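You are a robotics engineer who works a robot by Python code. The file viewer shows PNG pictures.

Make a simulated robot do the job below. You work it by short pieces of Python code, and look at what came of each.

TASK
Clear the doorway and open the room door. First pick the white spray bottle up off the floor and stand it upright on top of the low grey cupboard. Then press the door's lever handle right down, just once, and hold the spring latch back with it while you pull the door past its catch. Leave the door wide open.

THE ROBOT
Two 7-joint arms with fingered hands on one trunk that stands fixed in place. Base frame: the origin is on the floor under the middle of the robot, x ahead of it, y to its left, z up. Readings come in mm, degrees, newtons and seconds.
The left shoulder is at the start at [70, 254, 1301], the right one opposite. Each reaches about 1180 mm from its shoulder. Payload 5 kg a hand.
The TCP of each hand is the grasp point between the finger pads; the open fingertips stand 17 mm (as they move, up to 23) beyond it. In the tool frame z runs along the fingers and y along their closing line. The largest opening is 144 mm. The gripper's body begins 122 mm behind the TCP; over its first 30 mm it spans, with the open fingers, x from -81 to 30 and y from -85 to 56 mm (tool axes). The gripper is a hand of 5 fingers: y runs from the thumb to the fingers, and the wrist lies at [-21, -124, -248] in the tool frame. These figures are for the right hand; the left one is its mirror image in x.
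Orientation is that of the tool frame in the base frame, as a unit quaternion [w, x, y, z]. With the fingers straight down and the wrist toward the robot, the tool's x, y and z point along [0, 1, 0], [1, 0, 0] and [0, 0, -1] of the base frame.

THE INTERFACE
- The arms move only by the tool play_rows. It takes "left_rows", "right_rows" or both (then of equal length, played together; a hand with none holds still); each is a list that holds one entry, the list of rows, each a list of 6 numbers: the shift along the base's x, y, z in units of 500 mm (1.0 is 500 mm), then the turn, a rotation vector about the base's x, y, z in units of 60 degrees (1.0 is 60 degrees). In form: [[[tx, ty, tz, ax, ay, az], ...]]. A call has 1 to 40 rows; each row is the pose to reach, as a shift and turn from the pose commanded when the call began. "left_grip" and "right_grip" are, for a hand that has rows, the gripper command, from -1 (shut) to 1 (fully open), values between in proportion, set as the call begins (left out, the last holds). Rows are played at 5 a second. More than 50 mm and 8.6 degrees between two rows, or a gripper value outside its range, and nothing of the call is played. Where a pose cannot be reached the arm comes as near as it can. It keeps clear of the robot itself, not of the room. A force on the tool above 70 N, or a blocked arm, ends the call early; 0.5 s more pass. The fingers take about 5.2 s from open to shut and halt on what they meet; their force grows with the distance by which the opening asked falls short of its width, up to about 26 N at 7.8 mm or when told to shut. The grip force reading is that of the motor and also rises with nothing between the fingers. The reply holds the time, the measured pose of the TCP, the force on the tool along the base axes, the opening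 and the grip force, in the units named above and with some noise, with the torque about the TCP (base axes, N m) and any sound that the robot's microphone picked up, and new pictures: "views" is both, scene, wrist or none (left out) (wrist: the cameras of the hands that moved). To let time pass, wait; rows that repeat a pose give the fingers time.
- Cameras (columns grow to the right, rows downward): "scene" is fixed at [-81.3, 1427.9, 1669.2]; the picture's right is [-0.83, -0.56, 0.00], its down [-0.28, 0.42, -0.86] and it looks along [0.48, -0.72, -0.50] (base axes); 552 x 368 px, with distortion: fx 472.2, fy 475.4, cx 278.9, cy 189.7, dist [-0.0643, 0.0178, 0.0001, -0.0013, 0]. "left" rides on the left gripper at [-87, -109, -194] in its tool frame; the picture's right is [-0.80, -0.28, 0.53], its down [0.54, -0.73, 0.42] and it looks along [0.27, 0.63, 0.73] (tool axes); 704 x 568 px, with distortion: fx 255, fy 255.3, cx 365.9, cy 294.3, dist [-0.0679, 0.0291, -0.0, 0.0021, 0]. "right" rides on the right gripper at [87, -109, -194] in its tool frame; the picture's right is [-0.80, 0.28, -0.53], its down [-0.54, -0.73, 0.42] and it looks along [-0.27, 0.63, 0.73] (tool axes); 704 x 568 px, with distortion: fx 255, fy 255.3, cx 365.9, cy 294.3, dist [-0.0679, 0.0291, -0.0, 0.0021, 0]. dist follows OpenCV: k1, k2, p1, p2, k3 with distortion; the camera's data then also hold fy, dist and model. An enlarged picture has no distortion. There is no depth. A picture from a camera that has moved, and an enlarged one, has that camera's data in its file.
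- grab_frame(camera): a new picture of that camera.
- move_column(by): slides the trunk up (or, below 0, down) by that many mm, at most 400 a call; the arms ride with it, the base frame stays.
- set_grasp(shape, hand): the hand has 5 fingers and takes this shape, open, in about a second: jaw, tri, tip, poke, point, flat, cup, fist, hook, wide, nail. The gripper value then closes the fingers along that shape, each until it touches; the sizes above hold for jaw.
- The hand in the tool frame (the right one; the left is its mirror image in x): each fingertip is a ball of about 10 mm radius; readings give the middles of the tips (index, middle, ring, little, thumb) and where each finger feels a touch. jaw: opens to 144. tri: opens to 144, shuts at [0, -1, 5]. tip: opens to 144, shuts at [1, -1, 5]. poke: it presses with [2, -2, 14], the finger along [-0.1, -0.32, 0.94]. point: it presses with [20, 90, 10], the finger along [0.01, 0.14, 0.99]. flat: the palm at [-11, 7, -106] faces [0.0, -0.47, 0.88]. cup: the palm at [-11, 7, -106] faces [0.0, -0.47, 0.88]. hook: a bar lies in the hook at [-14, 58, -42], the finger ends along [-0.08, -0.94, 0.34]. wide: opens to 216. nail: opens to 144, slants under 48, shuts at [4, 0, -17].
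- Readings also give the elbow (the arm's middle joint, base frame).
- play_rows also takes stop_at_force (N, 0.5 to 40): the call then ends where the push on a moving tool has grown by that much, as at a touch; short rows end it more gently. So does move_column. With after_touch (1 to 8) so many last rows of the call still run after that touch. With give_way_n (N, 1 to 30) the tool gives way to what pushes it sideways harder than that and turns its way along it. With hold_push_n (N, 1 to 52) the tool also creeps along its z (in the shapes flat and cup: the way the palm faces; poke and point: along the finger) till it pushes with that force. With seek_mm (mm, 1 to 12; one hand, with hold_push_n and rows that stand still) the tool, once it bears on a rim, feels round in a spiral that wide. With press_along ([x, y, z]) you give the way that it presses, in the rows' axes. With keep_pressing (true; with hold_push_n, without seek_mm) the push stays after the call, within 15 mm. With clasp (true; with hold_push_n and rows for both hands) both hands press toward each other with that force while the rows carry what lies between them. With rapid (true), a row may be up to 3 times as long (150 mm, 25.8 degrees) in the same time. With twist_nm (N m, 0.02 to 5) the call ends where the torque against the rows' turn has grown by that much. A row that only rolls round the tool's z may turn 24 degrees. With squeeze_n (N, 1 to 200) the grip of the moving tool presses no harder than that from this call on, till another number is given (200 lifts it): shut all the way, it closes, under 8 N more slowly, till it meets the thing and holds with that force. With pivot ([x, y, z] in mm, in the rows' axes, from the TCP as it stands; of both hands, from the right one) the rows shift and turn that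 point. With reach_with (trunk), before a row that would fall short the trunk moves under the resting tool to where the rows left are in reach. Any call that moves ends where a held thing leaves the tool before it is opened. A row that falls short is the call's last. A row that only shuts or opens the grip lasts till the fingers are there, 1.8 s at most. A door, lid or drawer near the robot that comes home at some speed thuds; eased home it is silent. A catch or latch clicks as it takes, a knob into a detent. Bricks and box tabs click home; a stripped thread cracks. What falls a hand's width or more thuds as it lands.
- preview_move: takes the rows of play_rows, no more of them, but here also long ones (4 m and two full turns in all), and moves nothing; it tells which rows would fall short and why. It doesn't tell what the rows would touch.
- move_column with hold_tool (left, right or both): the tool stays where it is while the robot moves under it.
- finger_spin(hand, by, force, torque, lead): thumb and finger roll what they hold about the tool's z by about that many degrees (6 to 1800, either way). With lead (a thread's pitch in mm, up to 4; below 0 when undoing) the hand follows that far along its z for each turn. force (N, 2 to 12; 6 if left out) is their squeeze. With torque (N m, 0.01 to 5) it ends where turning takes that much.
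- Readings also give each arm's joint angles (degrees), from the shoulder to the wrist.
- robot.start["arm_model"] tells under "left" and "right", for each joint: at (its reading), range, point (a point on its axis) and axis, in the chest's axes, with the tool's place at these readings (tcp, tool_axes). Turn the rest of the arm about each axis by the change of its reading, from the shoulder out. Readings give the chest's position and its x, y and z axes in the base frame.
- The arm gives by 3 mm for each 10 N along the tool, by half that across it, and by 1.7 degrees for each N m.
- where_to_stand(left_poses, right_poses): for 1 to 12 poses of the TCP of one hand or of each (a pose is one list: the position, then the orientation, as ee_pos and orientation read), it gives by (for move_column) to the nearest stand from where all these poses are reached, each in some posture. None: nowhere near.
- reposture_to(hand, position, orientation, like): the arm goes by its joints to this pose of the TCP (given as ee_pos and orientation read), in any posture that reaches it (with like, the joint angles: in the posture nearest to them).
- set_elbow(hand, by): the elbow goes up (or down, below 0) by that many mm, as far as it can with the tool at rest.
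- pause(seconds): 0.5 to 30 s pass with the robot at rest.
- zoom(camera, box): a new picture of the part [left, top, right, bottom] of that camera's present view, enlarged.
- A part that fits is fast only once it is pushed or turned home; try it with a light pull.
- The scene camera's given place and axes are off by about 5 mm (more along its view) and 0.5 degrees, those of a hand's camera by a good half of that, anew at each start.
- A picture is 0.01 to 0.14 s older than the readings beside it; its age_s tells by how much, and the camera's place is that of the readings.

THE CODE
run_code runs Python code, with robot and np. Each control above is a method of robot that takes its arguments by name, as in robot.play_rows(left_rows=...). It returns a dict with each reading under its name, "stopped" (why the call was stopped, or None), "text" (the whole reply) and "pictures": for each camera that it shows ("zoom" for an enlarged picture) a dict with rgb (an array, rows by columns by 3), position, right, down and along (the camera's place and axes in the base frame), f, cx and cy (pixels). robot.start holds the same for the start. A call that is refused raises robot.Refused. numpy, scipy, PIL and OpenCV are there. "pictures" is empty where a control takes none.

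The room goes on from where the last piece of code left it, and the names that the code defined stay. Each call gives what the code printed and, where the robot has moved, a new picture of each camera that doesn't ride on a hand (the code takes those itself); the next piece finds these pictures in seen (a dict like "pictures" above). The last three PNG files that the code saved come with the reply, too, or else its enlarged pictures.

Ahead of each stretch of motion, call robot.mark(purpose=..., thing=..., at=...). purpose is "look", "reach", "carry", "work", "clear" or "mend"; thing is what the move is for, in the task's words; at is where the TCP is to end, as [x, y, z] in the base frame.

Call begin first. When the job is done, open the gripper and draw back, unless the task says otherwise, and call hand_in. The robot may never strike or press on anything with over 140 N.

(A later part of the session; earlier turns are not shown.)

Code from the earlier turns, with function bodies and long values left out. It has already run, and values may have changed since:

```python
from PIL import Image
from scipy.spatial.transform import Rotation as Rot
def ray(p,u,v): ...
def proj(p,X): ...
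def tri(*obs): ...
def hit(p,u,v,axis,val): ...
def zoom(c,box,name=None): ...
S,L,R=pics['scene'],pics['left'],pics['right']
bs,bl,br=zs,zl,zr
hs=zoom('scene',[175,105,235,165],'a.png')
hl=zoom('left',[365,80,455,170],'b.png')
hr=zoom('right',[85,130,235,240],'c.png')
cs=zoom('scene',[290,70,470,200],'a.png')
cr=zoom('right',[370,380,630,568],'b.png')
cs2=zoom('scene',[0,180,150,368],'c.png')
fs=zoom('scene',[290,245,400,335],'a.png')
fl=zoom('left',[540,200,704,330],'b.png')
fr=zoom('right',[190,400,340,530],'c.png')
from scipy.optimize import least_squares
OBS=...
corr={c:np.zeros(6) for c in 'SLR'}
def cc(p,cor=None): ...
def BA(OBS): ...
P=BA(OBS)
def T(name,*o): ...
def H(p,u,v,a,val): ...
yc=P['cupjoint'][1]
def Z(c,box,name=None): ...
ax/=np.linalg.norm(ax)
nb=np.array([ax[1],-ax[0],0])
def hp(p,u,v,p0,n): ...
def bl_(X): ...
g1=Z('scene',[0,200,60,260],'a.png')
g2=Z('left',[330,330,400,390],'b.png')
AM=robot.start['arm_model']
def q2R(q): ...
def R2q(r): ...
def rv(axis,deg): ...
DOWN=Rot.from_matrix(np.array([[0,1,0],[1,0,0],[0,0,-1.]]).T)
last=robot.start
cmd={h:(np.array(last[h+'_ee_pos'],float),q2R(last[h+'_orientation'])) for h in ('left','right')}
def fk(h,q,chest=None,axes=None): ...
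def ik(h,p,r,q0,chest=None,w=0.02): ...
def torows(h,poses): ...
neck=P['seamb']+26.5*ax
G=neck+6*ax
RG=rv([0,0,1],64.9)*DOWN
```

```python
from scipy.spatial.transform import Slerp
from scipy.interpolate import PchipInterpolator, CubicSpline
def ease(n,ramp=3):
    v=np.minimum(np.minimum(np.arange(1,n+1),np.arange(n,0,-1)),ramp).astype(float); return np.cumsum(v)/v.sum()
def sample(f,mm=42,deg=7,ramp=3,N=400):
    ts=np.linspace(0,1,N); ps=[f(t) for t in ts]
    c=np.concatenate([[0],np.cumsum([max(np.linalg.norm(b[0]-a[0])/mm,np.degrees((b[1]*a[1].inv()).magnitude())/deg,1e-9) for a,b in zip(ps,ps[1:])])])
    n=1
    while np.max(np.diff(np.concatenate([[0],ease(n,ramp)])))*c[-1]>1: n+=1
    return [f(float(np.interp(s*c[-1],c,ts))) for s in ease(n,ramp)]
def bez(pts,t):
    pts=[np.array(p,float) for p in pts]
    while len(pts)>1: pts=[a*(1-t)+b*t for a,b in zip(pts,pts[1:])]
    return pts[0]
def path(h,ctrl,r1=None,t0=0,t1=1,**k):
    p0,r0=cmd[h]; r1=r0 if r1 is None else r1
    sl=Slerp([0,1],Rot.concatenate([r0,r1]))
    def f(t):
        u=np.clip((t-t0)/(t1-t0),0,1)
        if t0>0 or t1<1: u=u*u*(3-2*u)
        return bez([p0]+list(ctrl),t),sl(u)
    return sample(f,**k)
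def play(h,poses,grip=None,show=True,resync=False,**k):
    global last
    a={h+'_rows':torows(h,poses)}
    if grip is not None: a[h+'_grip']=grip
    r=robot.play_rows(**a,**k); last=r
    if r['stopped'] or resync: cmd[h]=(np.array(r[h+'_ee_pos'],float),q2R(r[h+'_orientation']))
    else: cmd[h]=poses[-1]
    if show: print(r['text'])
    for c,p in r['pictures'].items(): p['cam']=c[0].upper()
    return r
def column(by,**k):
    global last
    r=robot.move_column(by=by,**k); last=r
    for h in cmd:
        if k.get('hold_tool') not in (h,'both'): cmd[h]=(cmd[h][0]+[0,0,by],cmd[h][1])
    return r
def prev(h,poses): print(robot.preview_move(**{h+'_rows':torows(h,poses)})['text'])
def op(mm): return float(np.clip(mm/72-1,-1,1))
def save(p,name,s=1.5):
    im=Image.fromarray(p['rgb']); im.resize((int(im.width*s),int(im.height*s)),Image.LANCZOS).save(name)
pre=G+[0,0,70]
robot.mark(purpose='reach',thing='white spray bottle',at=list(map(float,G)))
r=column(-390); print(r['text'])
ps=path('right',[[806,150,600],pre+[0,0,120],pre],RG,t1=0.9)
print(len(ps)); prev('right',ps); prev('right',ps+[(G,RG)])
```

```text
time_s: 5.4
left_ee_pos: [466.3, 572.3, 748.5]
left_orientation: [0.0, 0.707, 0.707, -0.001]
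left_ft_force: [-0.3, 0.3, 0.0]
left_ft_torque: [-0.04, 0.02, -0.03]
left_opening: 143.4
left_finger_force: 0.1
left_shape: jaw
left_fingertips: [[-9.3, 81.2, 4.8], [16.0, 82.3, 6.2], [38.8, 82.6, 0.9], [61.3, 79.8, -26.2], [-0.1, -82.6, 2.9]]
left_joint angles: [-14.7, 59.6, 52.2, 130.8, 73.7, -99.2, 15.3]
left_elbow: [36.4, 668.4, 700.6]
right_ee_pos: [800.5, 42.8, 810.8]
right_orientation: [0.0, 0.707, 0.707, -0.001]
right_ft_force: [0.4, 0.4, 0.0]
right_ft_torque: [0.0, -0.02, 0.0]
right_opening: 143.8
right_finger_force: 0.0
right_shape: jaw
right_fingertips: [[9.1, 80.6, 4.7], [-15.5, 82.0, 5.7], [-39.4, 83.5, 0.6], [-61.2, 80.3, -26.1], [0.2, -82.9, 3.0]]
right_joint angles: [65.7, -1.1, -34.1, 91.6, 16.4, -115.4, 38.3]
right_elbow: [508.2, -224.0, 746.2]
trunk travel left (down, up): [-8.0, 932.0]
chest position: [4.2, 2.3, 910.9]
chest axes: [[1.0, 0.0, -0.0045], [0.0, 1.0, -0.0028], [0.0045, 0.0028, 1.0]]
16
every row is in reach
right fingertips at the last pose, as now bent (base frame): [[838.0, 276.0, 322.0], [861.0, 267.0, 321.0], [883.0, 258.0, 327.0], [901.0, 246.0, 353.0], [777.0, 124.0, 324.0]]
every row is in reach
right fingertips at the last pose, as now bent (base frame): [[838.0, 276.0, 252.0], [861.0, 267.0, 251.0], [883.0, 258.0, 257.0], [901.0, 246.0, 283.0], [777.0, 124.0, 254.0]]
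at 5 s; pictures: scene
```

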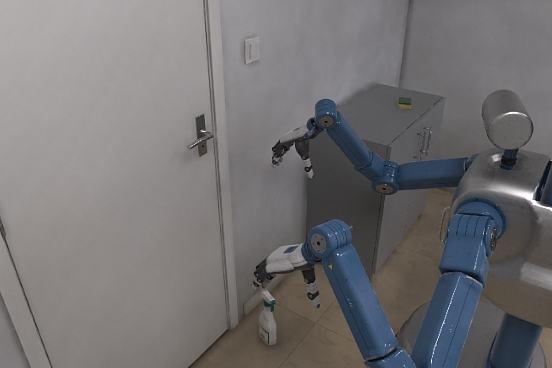

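```python
ct=Z('scene',[315,70,455,170],'a.png')
hl2=robot.grab_frame(camera='left')['pictures']['left']; hl2['cam']='L'
r=play('right',ps,grip=op(70),views='wrist')
R1=r['pictures']['right']; save(R1,'b.png')
uv=proj(cc(R1),[819,199,255])[0]; print(uv)
z1=Z('right',[int(uv[0]-90),int(uv[1]-80),int(uv[0]+90),int(uv[1]+70)],'c.png')
print(proj(cc(z1),[P['seamf'],P['seamb'],P['nozzle']]))
```

```text
time_s: 9.7
left_ee_pos: [466.1, 572.5, 748.0]
left_orientation: [0.0, 0.706, 0.708, -0.001]
left_ft_force: [0.7, 0.9, -0.3]
left_ft_torque: [0.0, 0.0, 0.0]
left_opening: 143.4
left_finger_force: 0.1
left_shape: jaw
left_fingertips: [[-9.3, 81.2, 4.8], [16.0, 82.3, 6.2], [38.8, 82.6, 0.9], [61.3, 79.8, -26.2], [-0.1, -82.6, 2.9]]
left_joint angles: [-14.7, 59.5, 52.2, 130.9, 73.6, -99.2, 15.2]
left_elbow: [36.4, 668.4, 700.6]
right_ee_pos: [811.7, 197.0, 326.1]
right_orientation: [0.0, 0.217, 0.976, 0.004]
right_ft_force: [-0.3, 0.1, -0.1]
right_ft_torque: [0.0, 0.02, -0.01]
right_opening: 69.8
right_finger_force: 0.2
right_shape: jaw
right_fingertips: [[7.8, 45.1, 6.1], [-16.1, 45.2, 6.5], [-38.7, 46.2, -0.3], [-59.8, 48.5, -17.1], [0.0, -46.5, 3.3]]
right_joint angles: [54.9, -0.7, -67.2, 50.0, 64.5, -48.1, -25.7]
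right_elbow: [460.7, -216.2, 654.1]
right joints allow a turn about the tool's z of: [100.0, -30.0]
trunk travel left (down, up): [-8.0, 932.0]
chest position: [4.2, 2.5, 911.2]
chest axes: [[1.0, 0.0, -0.0045], [0.0, 1.0, -0.0031], [0.0045, 0.0031, 1.0]]
[334.709 364.29 ]
[[270.31  219.591]
 [450.305 328.299]
 [202.555 198.527]]
at 10 s; pictures: scene, a.png, b.png, c.png
```

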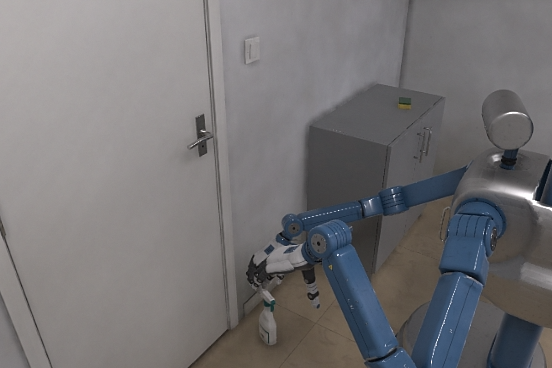

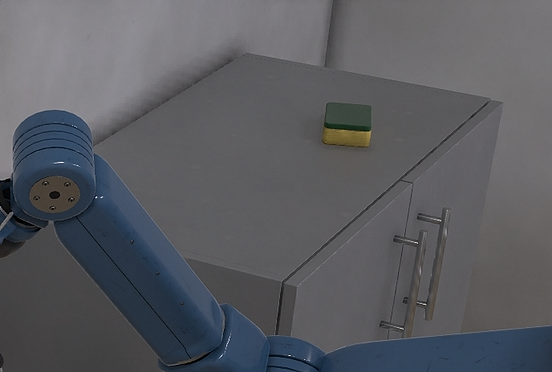

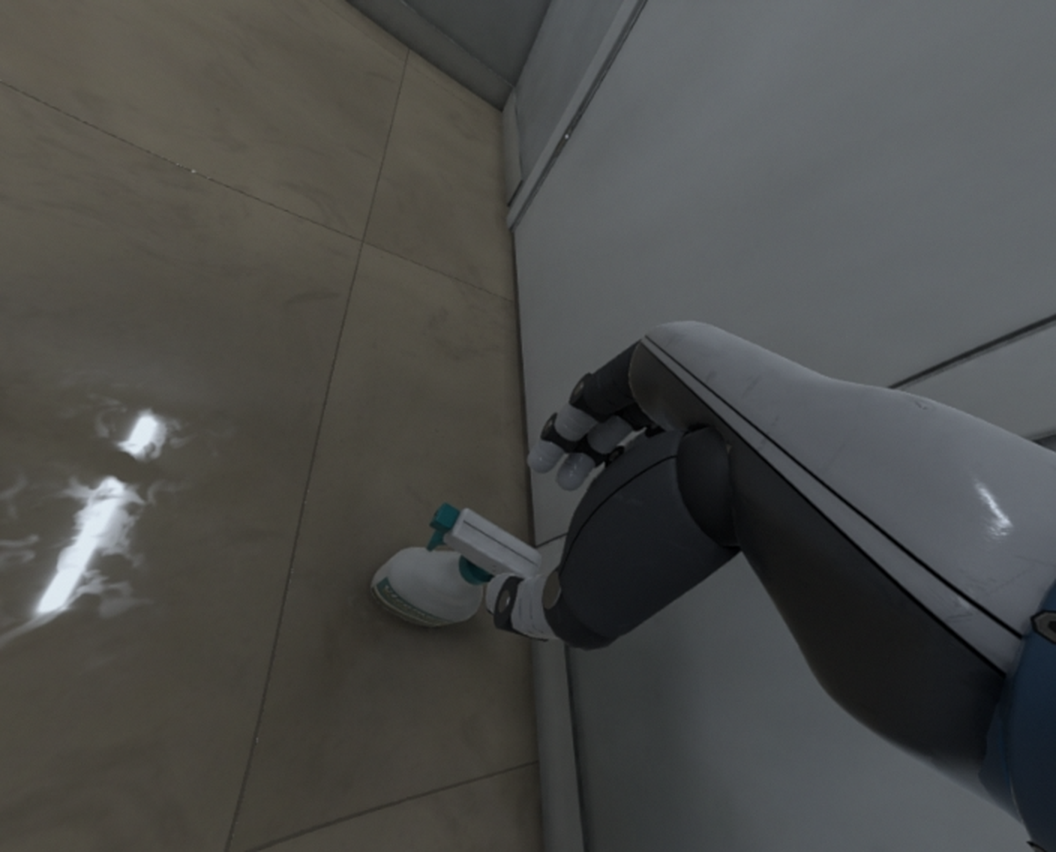

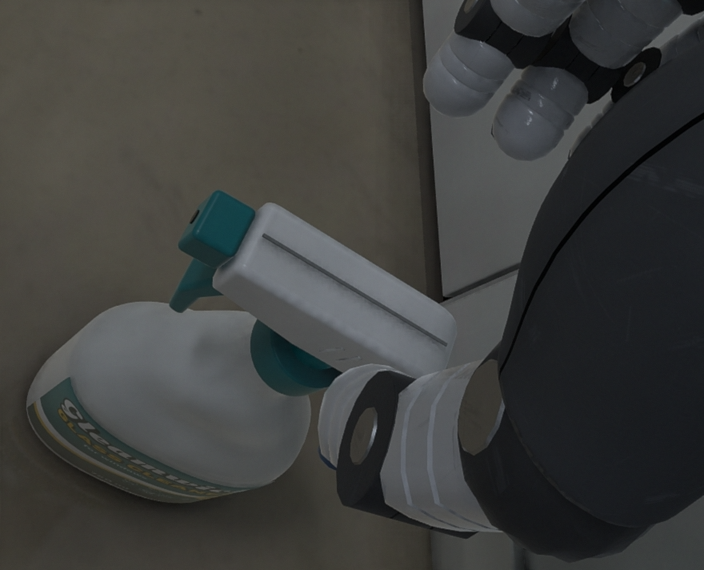

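```python
OBS['seamf'][0].append((z1,263,236)); OBS['seamb'][0].append((z1,446,345)); OBS['nozzle'][0].append((z1,195,217))
P=BA(OBS)
r=robot.grab_frame(camera='right'); print(r['text']); print(z1['position'],R1['position'],r['pictures']['right']['position'])
print('cup',H(ct,283,281,2,801),H(ct,245,53,2,801),H(ct,490,98,2,801),H(ct,323,143,2,801),H(ct,369,147,2,801))
```

```text
cost 7.8341093509627555 103
S [-0.352  0.138 -6.172  0.038 -0.353 -0.251]
L [-0.694 -1.666 -1.731  0.177  0.214 -0.216]
R [ 0.513  1.15   4.442 -0.073  0.179 -0.067]
nozzle [768.289 219.327 258.857] [1.627 1.638 1.919]
seamf [784.458 211.756 270.059] [1.663 1.633 1.923]
seamb [843.77  183.907 267.241] [1.793 1.648 1.991]
key [998.12  325.369 965.758] [2.542 1.655 2.259]
TL [ 999.414  345.01  1079.703] [2.666 1.746 2.123]
TR [ 999.881  305.201 1079.887] [2.749 1.668 2.165]
BR [1000.022  305.053  931.641] [2.536 1.621 2.308]
BL [999.842 345.461 931.087] [2.479 1.683 2.269]
cross [684.579  -7.771   0.136] [1.944 2.304 0.957]
cupback [ 988.979 -398.27    -0.018] [2.46  3.111 0.981]
cupfront [ 587.421 -401.145   -0.134] [2.387 2.889 0.975]
cupjoint [ 685.992 -398.141    0.087] [2.408 2.961 0.975]
dot [722.278 -29.66   -0.087] [1.975 2.348 0.959]
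taken
[686.4 134.8 521.4] [686.4 134.8 521.4] [686.4 134.8 521.4]
cup [ 586.385 -400.877  801.   ] [  990.262 -1196.313   801.   ] [  590.783 -1200.318   801.   ] [ 725.802 -871.845  801.   ] [ 665.945 -893.391  801.   ]
at 10 s; pictures: none, as the robot has not moved
```

```python
def sync(h): cmd[h]=(np.array(last[h+'_ee_pos'],float),q2R(last[h+'_orientation']))
sync('right')
neck=P['seamb']+26.5*ax; G=neck+6*ax; G[2]=256; print(G)
ps=path('right',[G],RG,mm=25)
r=play('right',ps,views='wrist')
z2=Z('right',[270,240,450,390],'a.png')
```

```text
[814.343 197.702 256.   ]
time_s: 10.9
left_ee_pos: [466.2, 572.6, 748.0]
left_orientation: [0.0, 0.706, 0.708, -0.001]
left_ft_force: [1.1, -1.4, 0.7]
left_ft_torque: [-0.02, -0.01, 0.0]
left_opening: 143.4
left_finger_force: 0.1
left_shape: jaw
left_fingertips: [[-9.3, 81.2, 4.8], [16.0, 82.3, 6.2], [38.8, 82.6, 0.9], [61.3, 79.8, -26.2], [-0.1, -82.6, 2.9]]
left_joint angles: [-14.6, 59.6, 52.3, 130.9, 73.7, -99.3, 15.3]
left_elbow: [37.9, 670.3, 693.9]
right_ee_pos: [816.5, 199.4, 256.7]
right_orientation: [-0.001, 0.217, 0.976, -0.005]
right_ft_force: [0.0, -0.2, 1.0]
right_ft_torque: [-0.01, 0.02, -0.01]
right_opening: 69.8
right_finger_force: 0.1
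right_shape: jaw
right_fingertips: [[7.8, 45.1, 6.1], [-16.1, 45.2, 6.5], [-38.7, 46.2, -0.3], [-59.8, 48.5, -17.1], [0.0, -46.5, 3.3]]
right_joint angles: [57.1, -6.1, -78.2, 34.4, 80.2, -38.9, -35.8]
right_elbow: [458.4, -171.0, 663.7]
right joints allow a turn about the tool's z of: [0.0, 0.0]
trunk travel left (down, up): [-8.0, 932.0]
chest position: [3.1, 2.5, 910.0]
chest axes: [[1.0, -0.0001, -0.0046], [0.0001, 1.0, -0.0033], [0.0046, 0.0033, 1.0]]
at 11 s; pictures: scene, a.png
```

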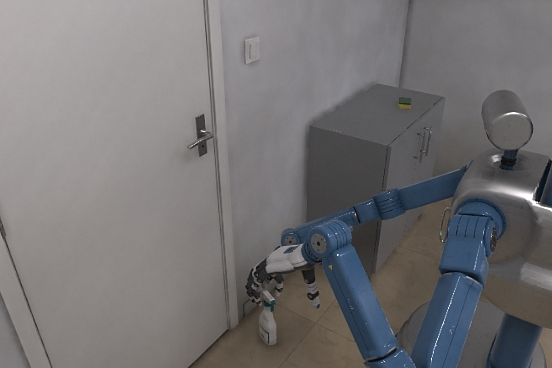

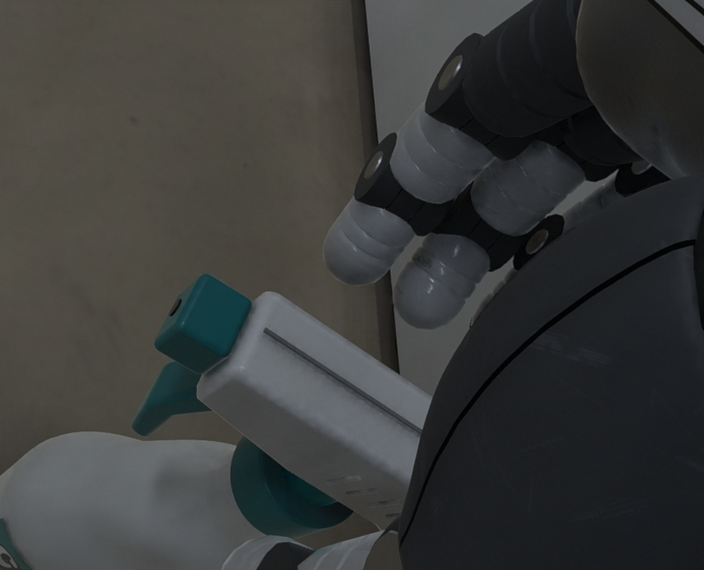

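```python
print(proj(cc(z2),[P['seamf'],P['nozzle']]),H(z2,266,330,2,270),H(z2,176,306,2,258.9))
p0,r0=cmd['right']
r=play('right',[(p0-nb*1.5,r0)]*10,grip=-1,views='wrist')
z3=Z('right',[270,260,450,410],'a.png')
z3s=Z('scene',[230,265,330,355],'b.png')
```

```text
[[266.05  329.206]
 [176.724 304.138]] [784.464 211.592 270.   ] [768.106 218.842 258.9  ]
time_s: 14.1
left_ee_pos: [467.2, 571.7, 748.4]
left_orientation: [0.0, 0.706, 0.708, -0.001]
left_ft_force: [-0.3, 0.1, -0.2]
left_mean force: [0.04, -0.01, -0.09]
left_ft_torque: [0.01, -0.01, 0.0]
left_opening: 143.4
left_finger_force: 0.0
left_shape: jaw
left_fingertips: [[-9.3, 81.2, 4.8], [16.0, 82.3, 6.2], [38.8, 82.6, 0.9], [61.3, 79.8, -26.2], [-0.1, -82.6, 2.9]]
left_joint angles: [-14.7, 59.5, 52.3, 130.9, 73.7, -99.2, 15.3]
left_elbow: [36.5, 671.9, 700.1]
right_ee_pos: [813.9, 197.1, 256.0]
right_orientation: [0.0, 0.216, 0.976, -0.005]
right_ft_force: [0.7, -0.6, 1.0]
right_mean force: [0.09, 0.01, 0.03]
right_ft_torque: [0.03, 0.04, 0.03]
right_opening: 18.2
right_finger_force: 26.1
right_shape: jaw
right_fingertips: [[8.1, 18.5, 7.0], [-16.4, 17.1, 5.0], [-38.8, 14.4, 0.1], [-61.6, 16.1, -17.9], [1.3, -20.5, 3.8]]
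right_touch: [[9.1, 11.4, 6.0], [-15.5, 9.9, 5.3], [-37.7, 8.4, -0.2], -, [1.4, -13.3, 4.0]]
right_joint angles: [57.5, -5.4, -80.3, 35.3, 81.6, -38.2, -35.1]
right_elbow: [464.5, -172.2, 665.8]
right joints allow a turn about the tool's z of: [0.0, 0.0]
trunk travel left (down, up): [-8.0, 932.0]
chest position: [3.3, 3.5, 909.8]
chest axes: [[1.0, -0.0001, -0.0048], [0.0, 1.0, -0.0033], [0.0048, 0.0033, 1.0]]
at 14 s; pictures: scene, a.png, b.png
```

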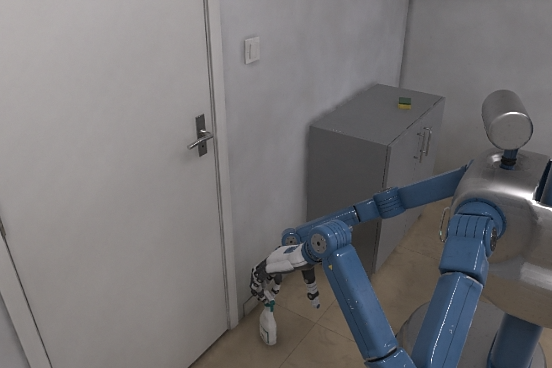

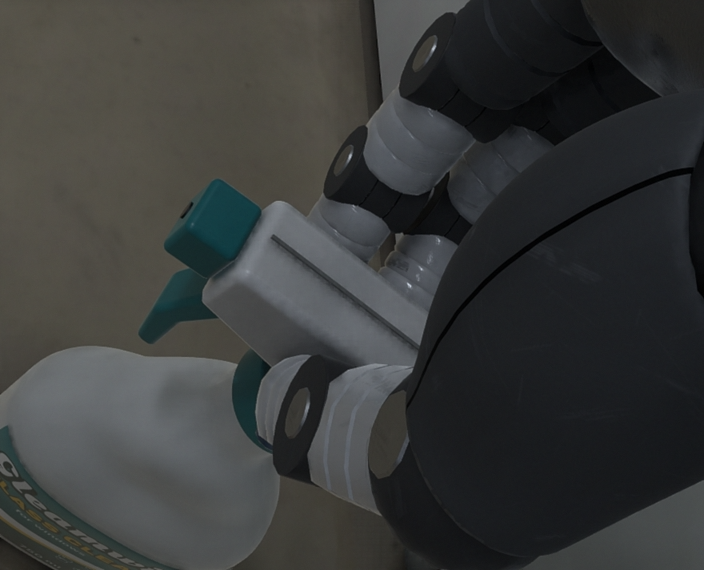

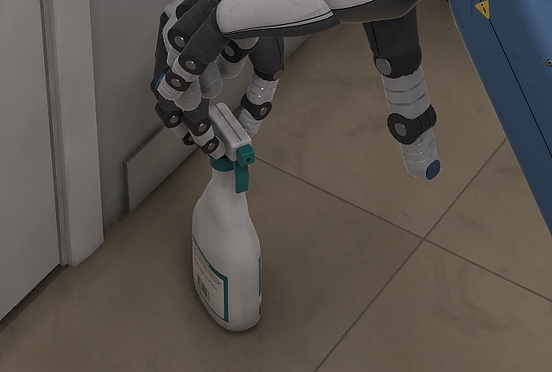

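```python
PL=np.array([730,-540,801+256.])
robot.mark(purpose='carry',thing='white spray bottle',at=list(map(float,PL)))
sync('right')
p0=cmd['right'][0]
ps=path('right',[p0+[0,0,70],p0+[-12,-25,150]],mm=30,ramp=4)
r=play('right',ps,views='wrist')
z4=Z('right',[270,260,450,410],'a.png')
z4s=Z('scene',[230,235,330,345],'b.png')
```

```text
time_s: 16.4
left_ee_pos: [467.4, 571.7, 748.3]
left_orientation: [0.0, 0.706, 0.708, -0.001]
left_ft_force: [-0.4, -0.6, 0.0]
left_ft_torque: [0.04, -0.01, -0.01]
left_opening: 143.4
left_finger_force: 0.0
left_shape: jaw
left_fingertips: [[-9.3, 81.2, 4.8], [16.0, 82.3, 6.2], [38.8, 82.6, 0.9], [61.3, 79.8, -26.2], [-0.1, -82.6, 2.9]]
left_joint angles: [-14.7, 59.5, 52.3, 130.9, 73.7, -99.3, 15.2]
left_elbow: [38.1, 671.0, 698.2]
right_ee_pos: [801.7, 172.6, 407.3]
right_orientation: [-0.001, 0.217, 0.976, -0.005]
right_ft_force: [-0.6, -0.6, -9.0]
right_ft_torque: [0.0, 0.12, -0.01]
right_opening: 16.5
right_finger_force: 26.1
right_shape: jaw
right_fingertips: [[7.4, 19.3, 6.0], [-16.4, 17.1, 5.0], [-38.8, 14.4, 0.1], [-61.6, 16.1, -17.9], [1.3, -20.5, 3.8]]
right_touch: [[9.2, 12.4, 6.1], [-14.6, 10.1, 4.9], [-37.5, 6.6, 1.1], -, [-0.1, -12.4, 3.5]]
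right_joint angles: [66.2, 8.1, -82.5, 64.2, 74.3, -47.1, -12.4]
right_elbow: [500.6, -282.3, 722.2]
right joints allow a turn about the tool's z of: [120.0, -50.0]
trunk travel left (down, up): [-8.0, 932.0]
chest position: [3.7, 3.2, 909.8]
chest axes: [[1.0, 0.0, -0.0053], [0.0, 1.0, -0.003], [0.0053, 0.003, 1.0]]
at 16 s; pictures: scene, a.png, b.png
```

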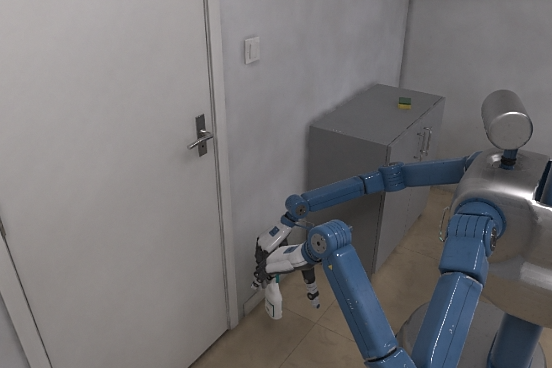

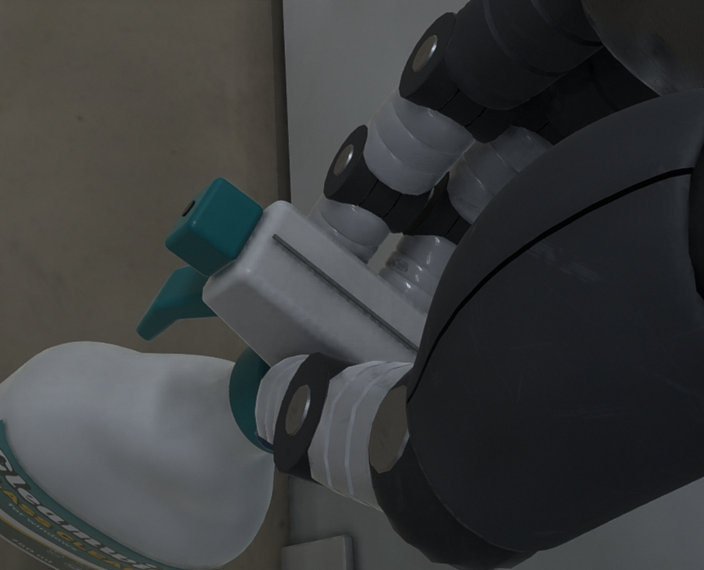

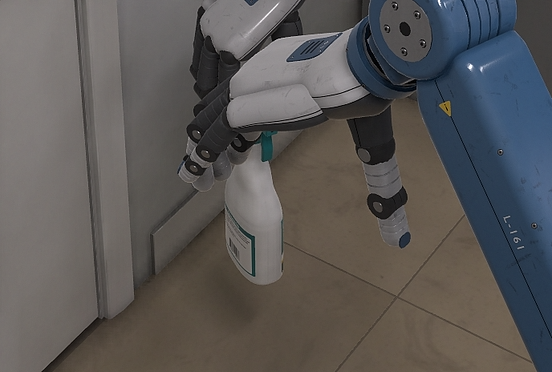

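```python
r=column(400); print(r['text'])
sync('right'); sync('left')
RP=rv([0,0,1],5)*DOWN
p0=cmd['right'][0]
ps=path('right',[[795,130,1130],[770,-150,1170],[735,-530,1170],PL+[0,0,45]],RP,mm=38,deg=5,ramp=4)
print(len(ps)); print(np.array([p for p,_ in ps]).round()); prev('right',ps+[(PL,RP)])
z4=Z('right',[270,260,450,410],'a.png')
```

```text
time_s: 21.7
left_ee_pos: [466.9, 572.5, 1146.6]
left_orientation: [0.0, 0.706, 0.708, -0.001]
left_ft_force: [0.2, -0.4, 1.1]
left_ft_torque: [-0.05, -0.01, 0.04]
left_opening: 143.4
left_finger_force: 0.1
left_shape: jaw
left_fingertips: [[-9.3, 81.2, 4.8], [16.0, 82.3, 6.2], [38.8, 82.6, 0.9], [61.3, 79.8, -26.2], [-0.1, -82.6, 2.9]]
left_joint angles: [-14.8, 59.3, 52.6, 131.1, 73.7, -99.4, 15.2]
left_elbow: [35.8, 670.2, 1098.3]
right_ee_pos: [802.5, 174.0, 805.7]
right_orientation: [-0.002, 0.216, 0.976, -0.005]
right_ft_force: [-0.4, 0.0, -9.2]
right_ft_torque: [0.05, 0.03, -0.01]
right_opening: 16.9
right_finger_force: 26.1
right_shape: jaw
right_fingertips: [[8.2, 17.5, 5.1], [-16.4, 17.1, 5.0], [-38.7, 16.5, 0.6], [-61.6, 16.1, -17.9], [0.5, -20.3, 4.0]]
right_touch: [[7.5, 10.7, 5.4], [-14.6, 10.3, 4.4], [-39.1, 8.1, 1.0], -, [-0.5, -14.1, 4.4]]
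right_joint angles: [66.1, 8.2, -82.5, 64.5, 74.1, -47.1, -12.2]
right_elbow: [496.8, -284.0, 1122.7]
trunk travel left (down, up): [-408.0, 532.0]
chest position: [7.2, 3.5, 1309.6]
chest axes: [[1.0, 0.0, -0.0054], [0.0, 1.0, -0.0031], [0.0054, 0.0031, 1.0]]
27
[[ 802.  173.  815.]
 [ 802.  169.  834.]
 [ 801.  163.  861.]
 [ 800.  152.  898.]
 [ 798.  137.  932.]
 [ 796.  118.  965.]
 [ 793.   95.  995.]
 [ 791.   69. 1023.]
 [ 788.   40. 1047.]
 [ 785.    8. 1067.]
 [ 782.  -25. 1085.]
 [ 778.  -60. 1100.]
 [ 775.  -95. 1112.]
 [ 772. -132. 1123.]
 [ 768. -169. 1131.]
 [ 765. -206. 1137.]
 [ 761. -243. 1142.]
 [ 757. -281. 1146.]
 [ 754. -318. 1148.]
 [ 750. -356. 1148.]
 [ 746. -394. 1147.]
 [ 743. -432. 1144.]
 [ 739. -469. 1139.]
 [ 735. -505. 1129.]
 [ 732. -529. 1117.]
 [ 730. -538. 1107.]
 [ 730. -540. 1102.]]
every row is in reach
right fingertips at the last pose, as now bent (base frame): [[747.0, -532.0, 1053.0], [748.0, -556.0, 1053.0], [749.0, -579.0, 1057.0], [751.0, -601.0, 1075.0], [709.0, -543.0, 1054.0]]
at 22 s; pictures: scene, a.png
```

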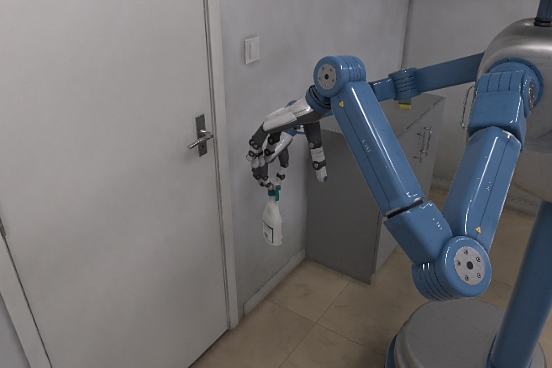

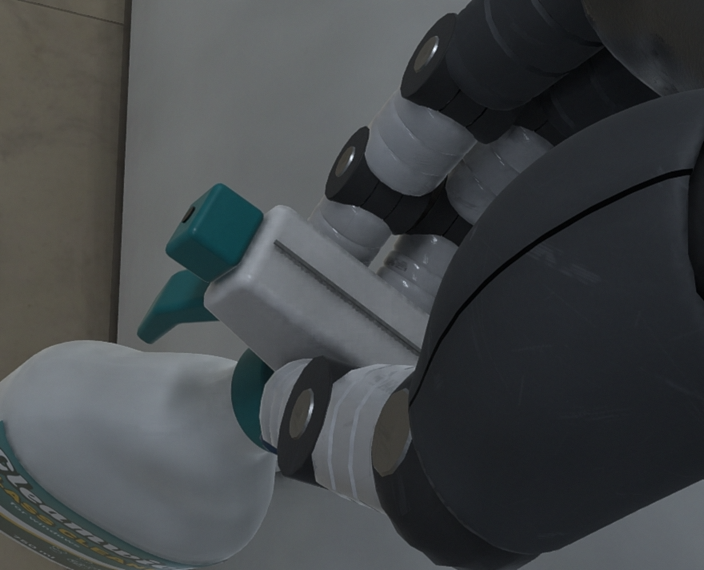

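```python
ps=path('right',[[795,130,1130],[770,-150,1160],[732,-540,1160],PL+[0,0,22]],RP,mm=38,deg=5,ramp=4)
r=play('right',ps,views='wrist')
z5=Z('right',[270,260,450,410],'a.png')
save(r['pictures']['right'],'b.png')
z5s=Z('scene',[300,40,450,160],'c.png')
```

```text
time_s: 28.1
left_ee_pos: [465.9, 571.3, 1148.5]
left_orientation: [0.0, 0.706, 0.708, 0.0]
left_ft_force: [-0.3, 0.6, -1.6]
left_ft_torque: [-0.01, -0.03, 0.0]
left_opening: 143.4
left_finger_force: 0.1
left_shape: jaw
left_fingertips: [[-9.3, 81.2, 4.8], [16.0, 82.3, 6.2], [38.8, 82.6, 0.9], [61.3, 79.8, -26.2], [-0.1, -82.6, 2.9]]
left_joint angles: [-14.8, 59.3, 52.5, 130.7, 73.7, -99.2, 15.0]
left_elbow: [35.8, 670.2, 1098.3]
right_ee_pos: [729.5, -541.0, 1081.4]
right_orientation: [0.003, 0.677, 0.736, 0.0]
right_ft_force: [-0.2, -0.8, -7.9]
right_ft_torque: [0.08, 0.01, -0.02]
right_opening: 17.2
right_finger_force: 26.4
right_shape: jaw
right_fingertips: [[8.2, 17.5, 5.1], [-14.8, 16.5, 5.1], [-38.5, 16.5, -0.2], [-61.6, 16.1, -17.9], [-0.1, -21.8, 3.8]]
right_touch: [[9.0, 11.1, 5.2], [-14.4, 9.9, 4.0], [-39.3, 8.2, -0.3], -, [-1.2, -14.6, 3.8]]
right_joint angles: [74.9, 78.8, -70.0, 102.2, 75.7, -60.3, 20.6]
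right_elbow: [192.0, -704.0, 1291.3]
right joints allow a turn about the tool's z of: [160.0, -170.0]
trunk travel left (down, up): [-408.0, 532.0]
chest position: [5.1, -1.3, 1310.7]
chest axes: [[1.0, 0.0, -0.0041], [0.0, 1.0, 0.0005], [0.0041, -0.0005, 1.0]]
at 28 s; pictures: scene, a.png, b.png, c.png
```

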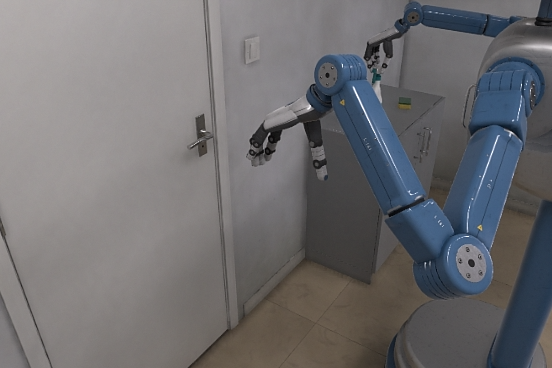

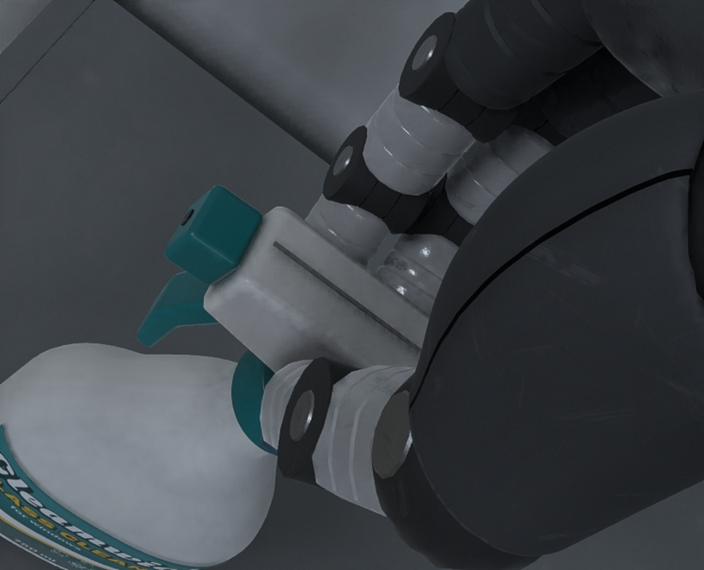

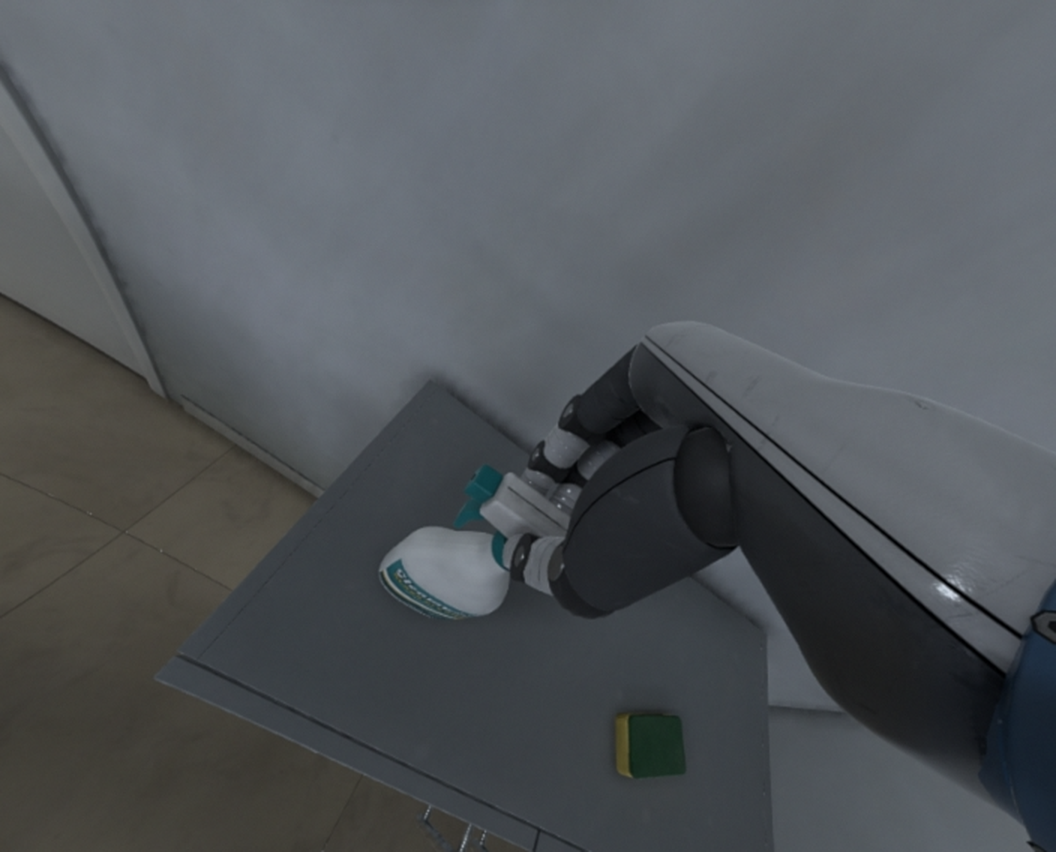

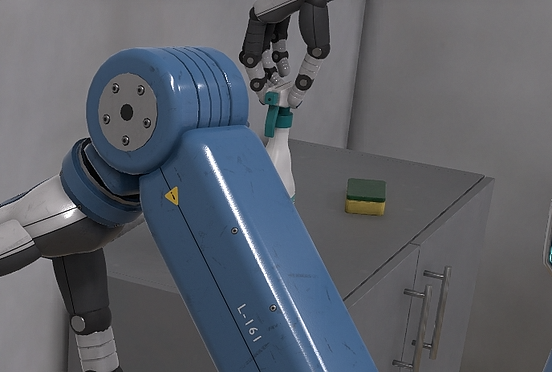

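```python
sync('right'); p0,r0=cmd['right']
dz=np.cumsum([5,5,4,3,3,2,2,2,2,2,2,2,2])
r=play('right',[(p0-[0,0,d],r0) for d in dz],stop_at_force=5,views='wrist')
z6=Z('right',[270,260,450,410],'a.png')
```

```text
time_s: 30.6
left_ee_pos: [465.9, 571.3, 1148.5]
left_orientation: [0.0, 0.706, 0.708, 0.0]
left_ft_force: [-0.4, 0.2, -0.5]
left_ft_torque: [0.0, 0.03, 0.03]
left_opening: 143.4
left_finger_force: 0.0
left_shape: jaw
left_fingertips: [[-9.3, 81.2, 4.8], [16.0, 82.3, 6.2], [38.8, 82.6, 0.9], [61.3, 79.8, -26.2], [-0.1, -82.6, 2.9]]
left_joint angles: [-14.8, 59.3, 52.4, 130.7, 73.7, -99.2, 15.0]
left_elbow: [35.7, 670.1, 1100.0]
right_ee_pos: [729.9, -541.8, 1057.7]
right_orientation: [0.002, 0.677, 0.736, 0.0]
right_ft_force: [-0.2, -0.5, -6.4]
right_ft_torque: [0.08, 0.0, 0.02]
right_opening: 17.3
right_finger_force: 26.2
right_shape: jaw
right_fingertips: [[8.2, 17.5, 5.1], [-14.8, 16.5, 5.1], [-38.5, 16.5, -0.2], [-61.6, 16.1, -17.9], [-0.1, -21.8, 3.8]]
right_touch: [[8.7, 11.8, 5.4], [-15.1, 9.8, 5.6], [-39.2, 7.5, -0.1], -, [-1.6, -14.2, 3.9]]
right_joint angles: [72.9, 78.8, -70.5, 102.2, 74.5, -58.1, 21.1]
right_elbow: [191.6, -705.0, 1284.4]
right joints allow a turn about the tool's z of: [160.0, -170.0]
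trunk travel left (down, up): [-408.0, 532.0]
chest position: [4.9, -1.2, 1310.7]
chest axes: [[1.0, 0.0, -0.0039], [0.0, 1.0, 0.0005], [0.0039, -0.0005, 1.0]]
stopped in row 10 (right hand): the force on the tool changed by as much as was asked; the commanded pose now lies on the row's line, as far along as the tool got
at 31 s; pictures: scene, a.png
```

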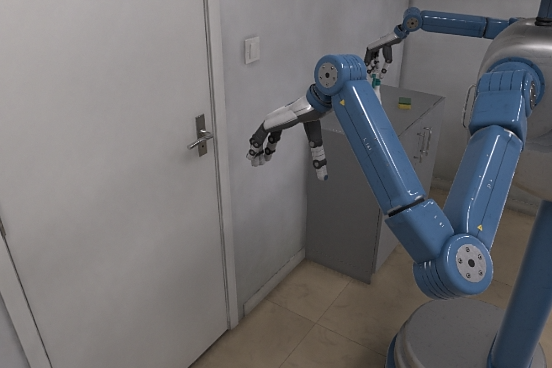

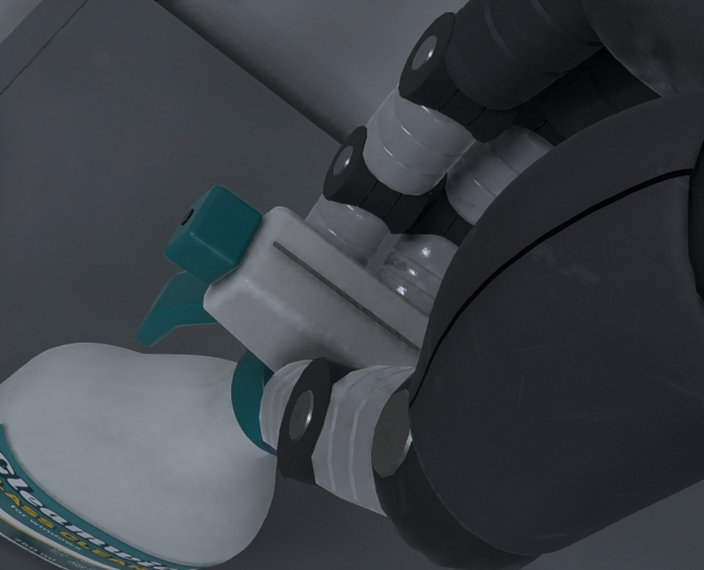

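```python
p0,r0=cmd['right']
r=play('right',[(p0-[0,0,d],r0) for d in (1.2,2.2)])
```

```text
time_s: 31.2
left_ee_pos: [464.9, 571.6, 1149.7]
left_orientation: [0.0, 0.706, 0.708, 0.0]
left_ft_force: [0.3, 0.1, 0.0]
left_ft_torque: [0.02, 0.02, -0.04]
left_opening: 143.4
left_finger_force: 0.1
left_shape: jaw
left_fingertips: [[-9.3, 81.2, 4.8], [16.0, 82.3, 6.2], [38.8, 82.6, 0.9], [61.3, 79.8, -26.2], [-0.1, -82.6, 2.9]]
left_joint angles: [-14.8, 59.3, 52.4, 130.7, 73.7, -99.2, 15.0]
left_elbow: [36.9, 672.8, 1096.4]
right_ee_pos: [730.8, -540.3, 1057.9]
right_orientation: [0.003, 0.677, 0.736, 0.0]
right_ft_force: [0.6, 1.0, -1.3]
right_ft_torque: [-0.02, 0.01, 0.02]
right_opening: 17.3
right_finger_force: 25.7
right_shape: jaw
right_fingertips: [[8.2, 17.5, 5.1], [-14.8, 16.5, 5.1], [-38.5, 16.5, -0.2], [-61.6, 16.1, -17.9], [-0.1, -21.8, 3.8]]
right_touch: [[9.2, 11.3, 6.0], [-15.7, 9.8, 4.5], [-39.1, 8.1, 0.0], -, [-0.7, -13.8, 3.7]]
right_joint angles: [72.8, 78.8, -70.5, 102.3, 74.3, -57.9, 21.2]
right_elbow: [191.6, -705.0, 1284.4]
right joints allow a turn about the tool's z of: [160.0, -170.0]
trunk travel left (down, up): [-408.0, 532.0]
chest position: [4.5, -0.0, 1309.2]
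chest axes: [[1.0, 0.0001, -0.0035], [-0.0001, 1.0, 0.0], [0.0035, 0.0, 1.0]]
at 31 s; pictures: scene
```

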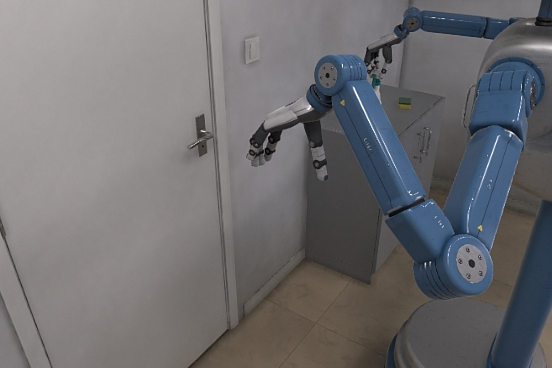

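```python
REST=np.array([540,-440,1160.])
robot.mark(purpose='clear',thing='white spray bottle',at=list(map(float,REST)))
p0,r0=cmd['right']
ps=[(p0,r0)]*6+path('right',[p0+[0,0,90],p0+[0,0,115],REST],mm=38,ramp=3)
print(np.array([p for p,_ in ps]).round())
r=play('right',ps,grip=op(75),views='wrist')
save(r['pictures']['right'],'b.png')
R2=r['pictures']['right']
uv=proj(cc(R2),[730,-546,940])[0]
z7=Z('right',[int(uv[0]-90),int(uv[1]-80),int(uv[0]+90),int(uv[1]+70)],'c.png')
```

```text
[[ 730. -542. 1056.]
 [ 730. -542. 1056.]
 [ 730. -542. 1056.]
 [ 730. -542. 1056.]
 [ 730. -542. 1056.]
 [ 730. -542. 1056.]
 [ 730. -542. 1068.]
 [ 729. -541. 1092.]
 [ 722. -538. 1127.]
 [ 698. -525. 1150.]
 [ 668. -508. 1159.]
 [ 636. -491. 1162.]
 [ 604. -474. 1162.]
 [ 572. -457. 1161.]
 [ 551. -446. 1161.]
 [ 540. -440. 1160.]]
time_s: 37.9
left_ee_pos: [465.1, 571.8, 1149.5]
left_orientation: [0.0, 0.706, 0.708, -0.001]
left_ft_force: [-0.9, -0.1, 1.4]
left_ft_torque: [0.01, 0.0, 0.0]
left_opening: 143.4
left_finger_force: 0.1
left_shape: jaw
left_fingertips: [[-9.3, 81.2, 4.8], [16.0, 82.3, 6.2], [38.8, 82.6, 0.9], [61.3, 79.8, -26.2], [-0.1, -82.6, 2.9]]
left_joint angles: [-14.8, 59.5, 52.2, 130.6, 73.6, -99.1, 15.0]
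left_elbow: [38.4, 670.3, 1094.5]
right_ee_pos: [539.6, -439.9, 1159.6]
right_orientation: [0.003, 0.677, 0.736, 0.0]
right_ft_force: [0.3, -0.5, -0.1]
right_ft_torque: [0.0, -0.02, 0.03]
right_opening: 72.7
right_finger_force: 0.1
right_shape: jaw
right_fingertips: [[9.7, 47.5, 5.9], [-16.8, 48.3, 6.2], [-40.1, 47.9, -0.7], [-60.1, 51.3, -17.5], [0.0, -47.8, 3.8]]
right_joint angles: [76.2, 94.3, -61.4, 134.0, 78.6, -69.9, 38.1]
right_elbow: [70.5, -723.9, 1326.9]
right joints allow a turn about the tool's z of: [60.0, -210.0]
trunk travel left (down, up): [-408.0, 532.0]
chest position: [2.9, 0.8, 1310.4]
chest axes: [[1.0, -0.0001, -0.0026], [0.0001, 1.0, -0.0002], [0.0026, 0.0002, 1.0]]
at 38 s; pictures: scene, b.png, c.png
```

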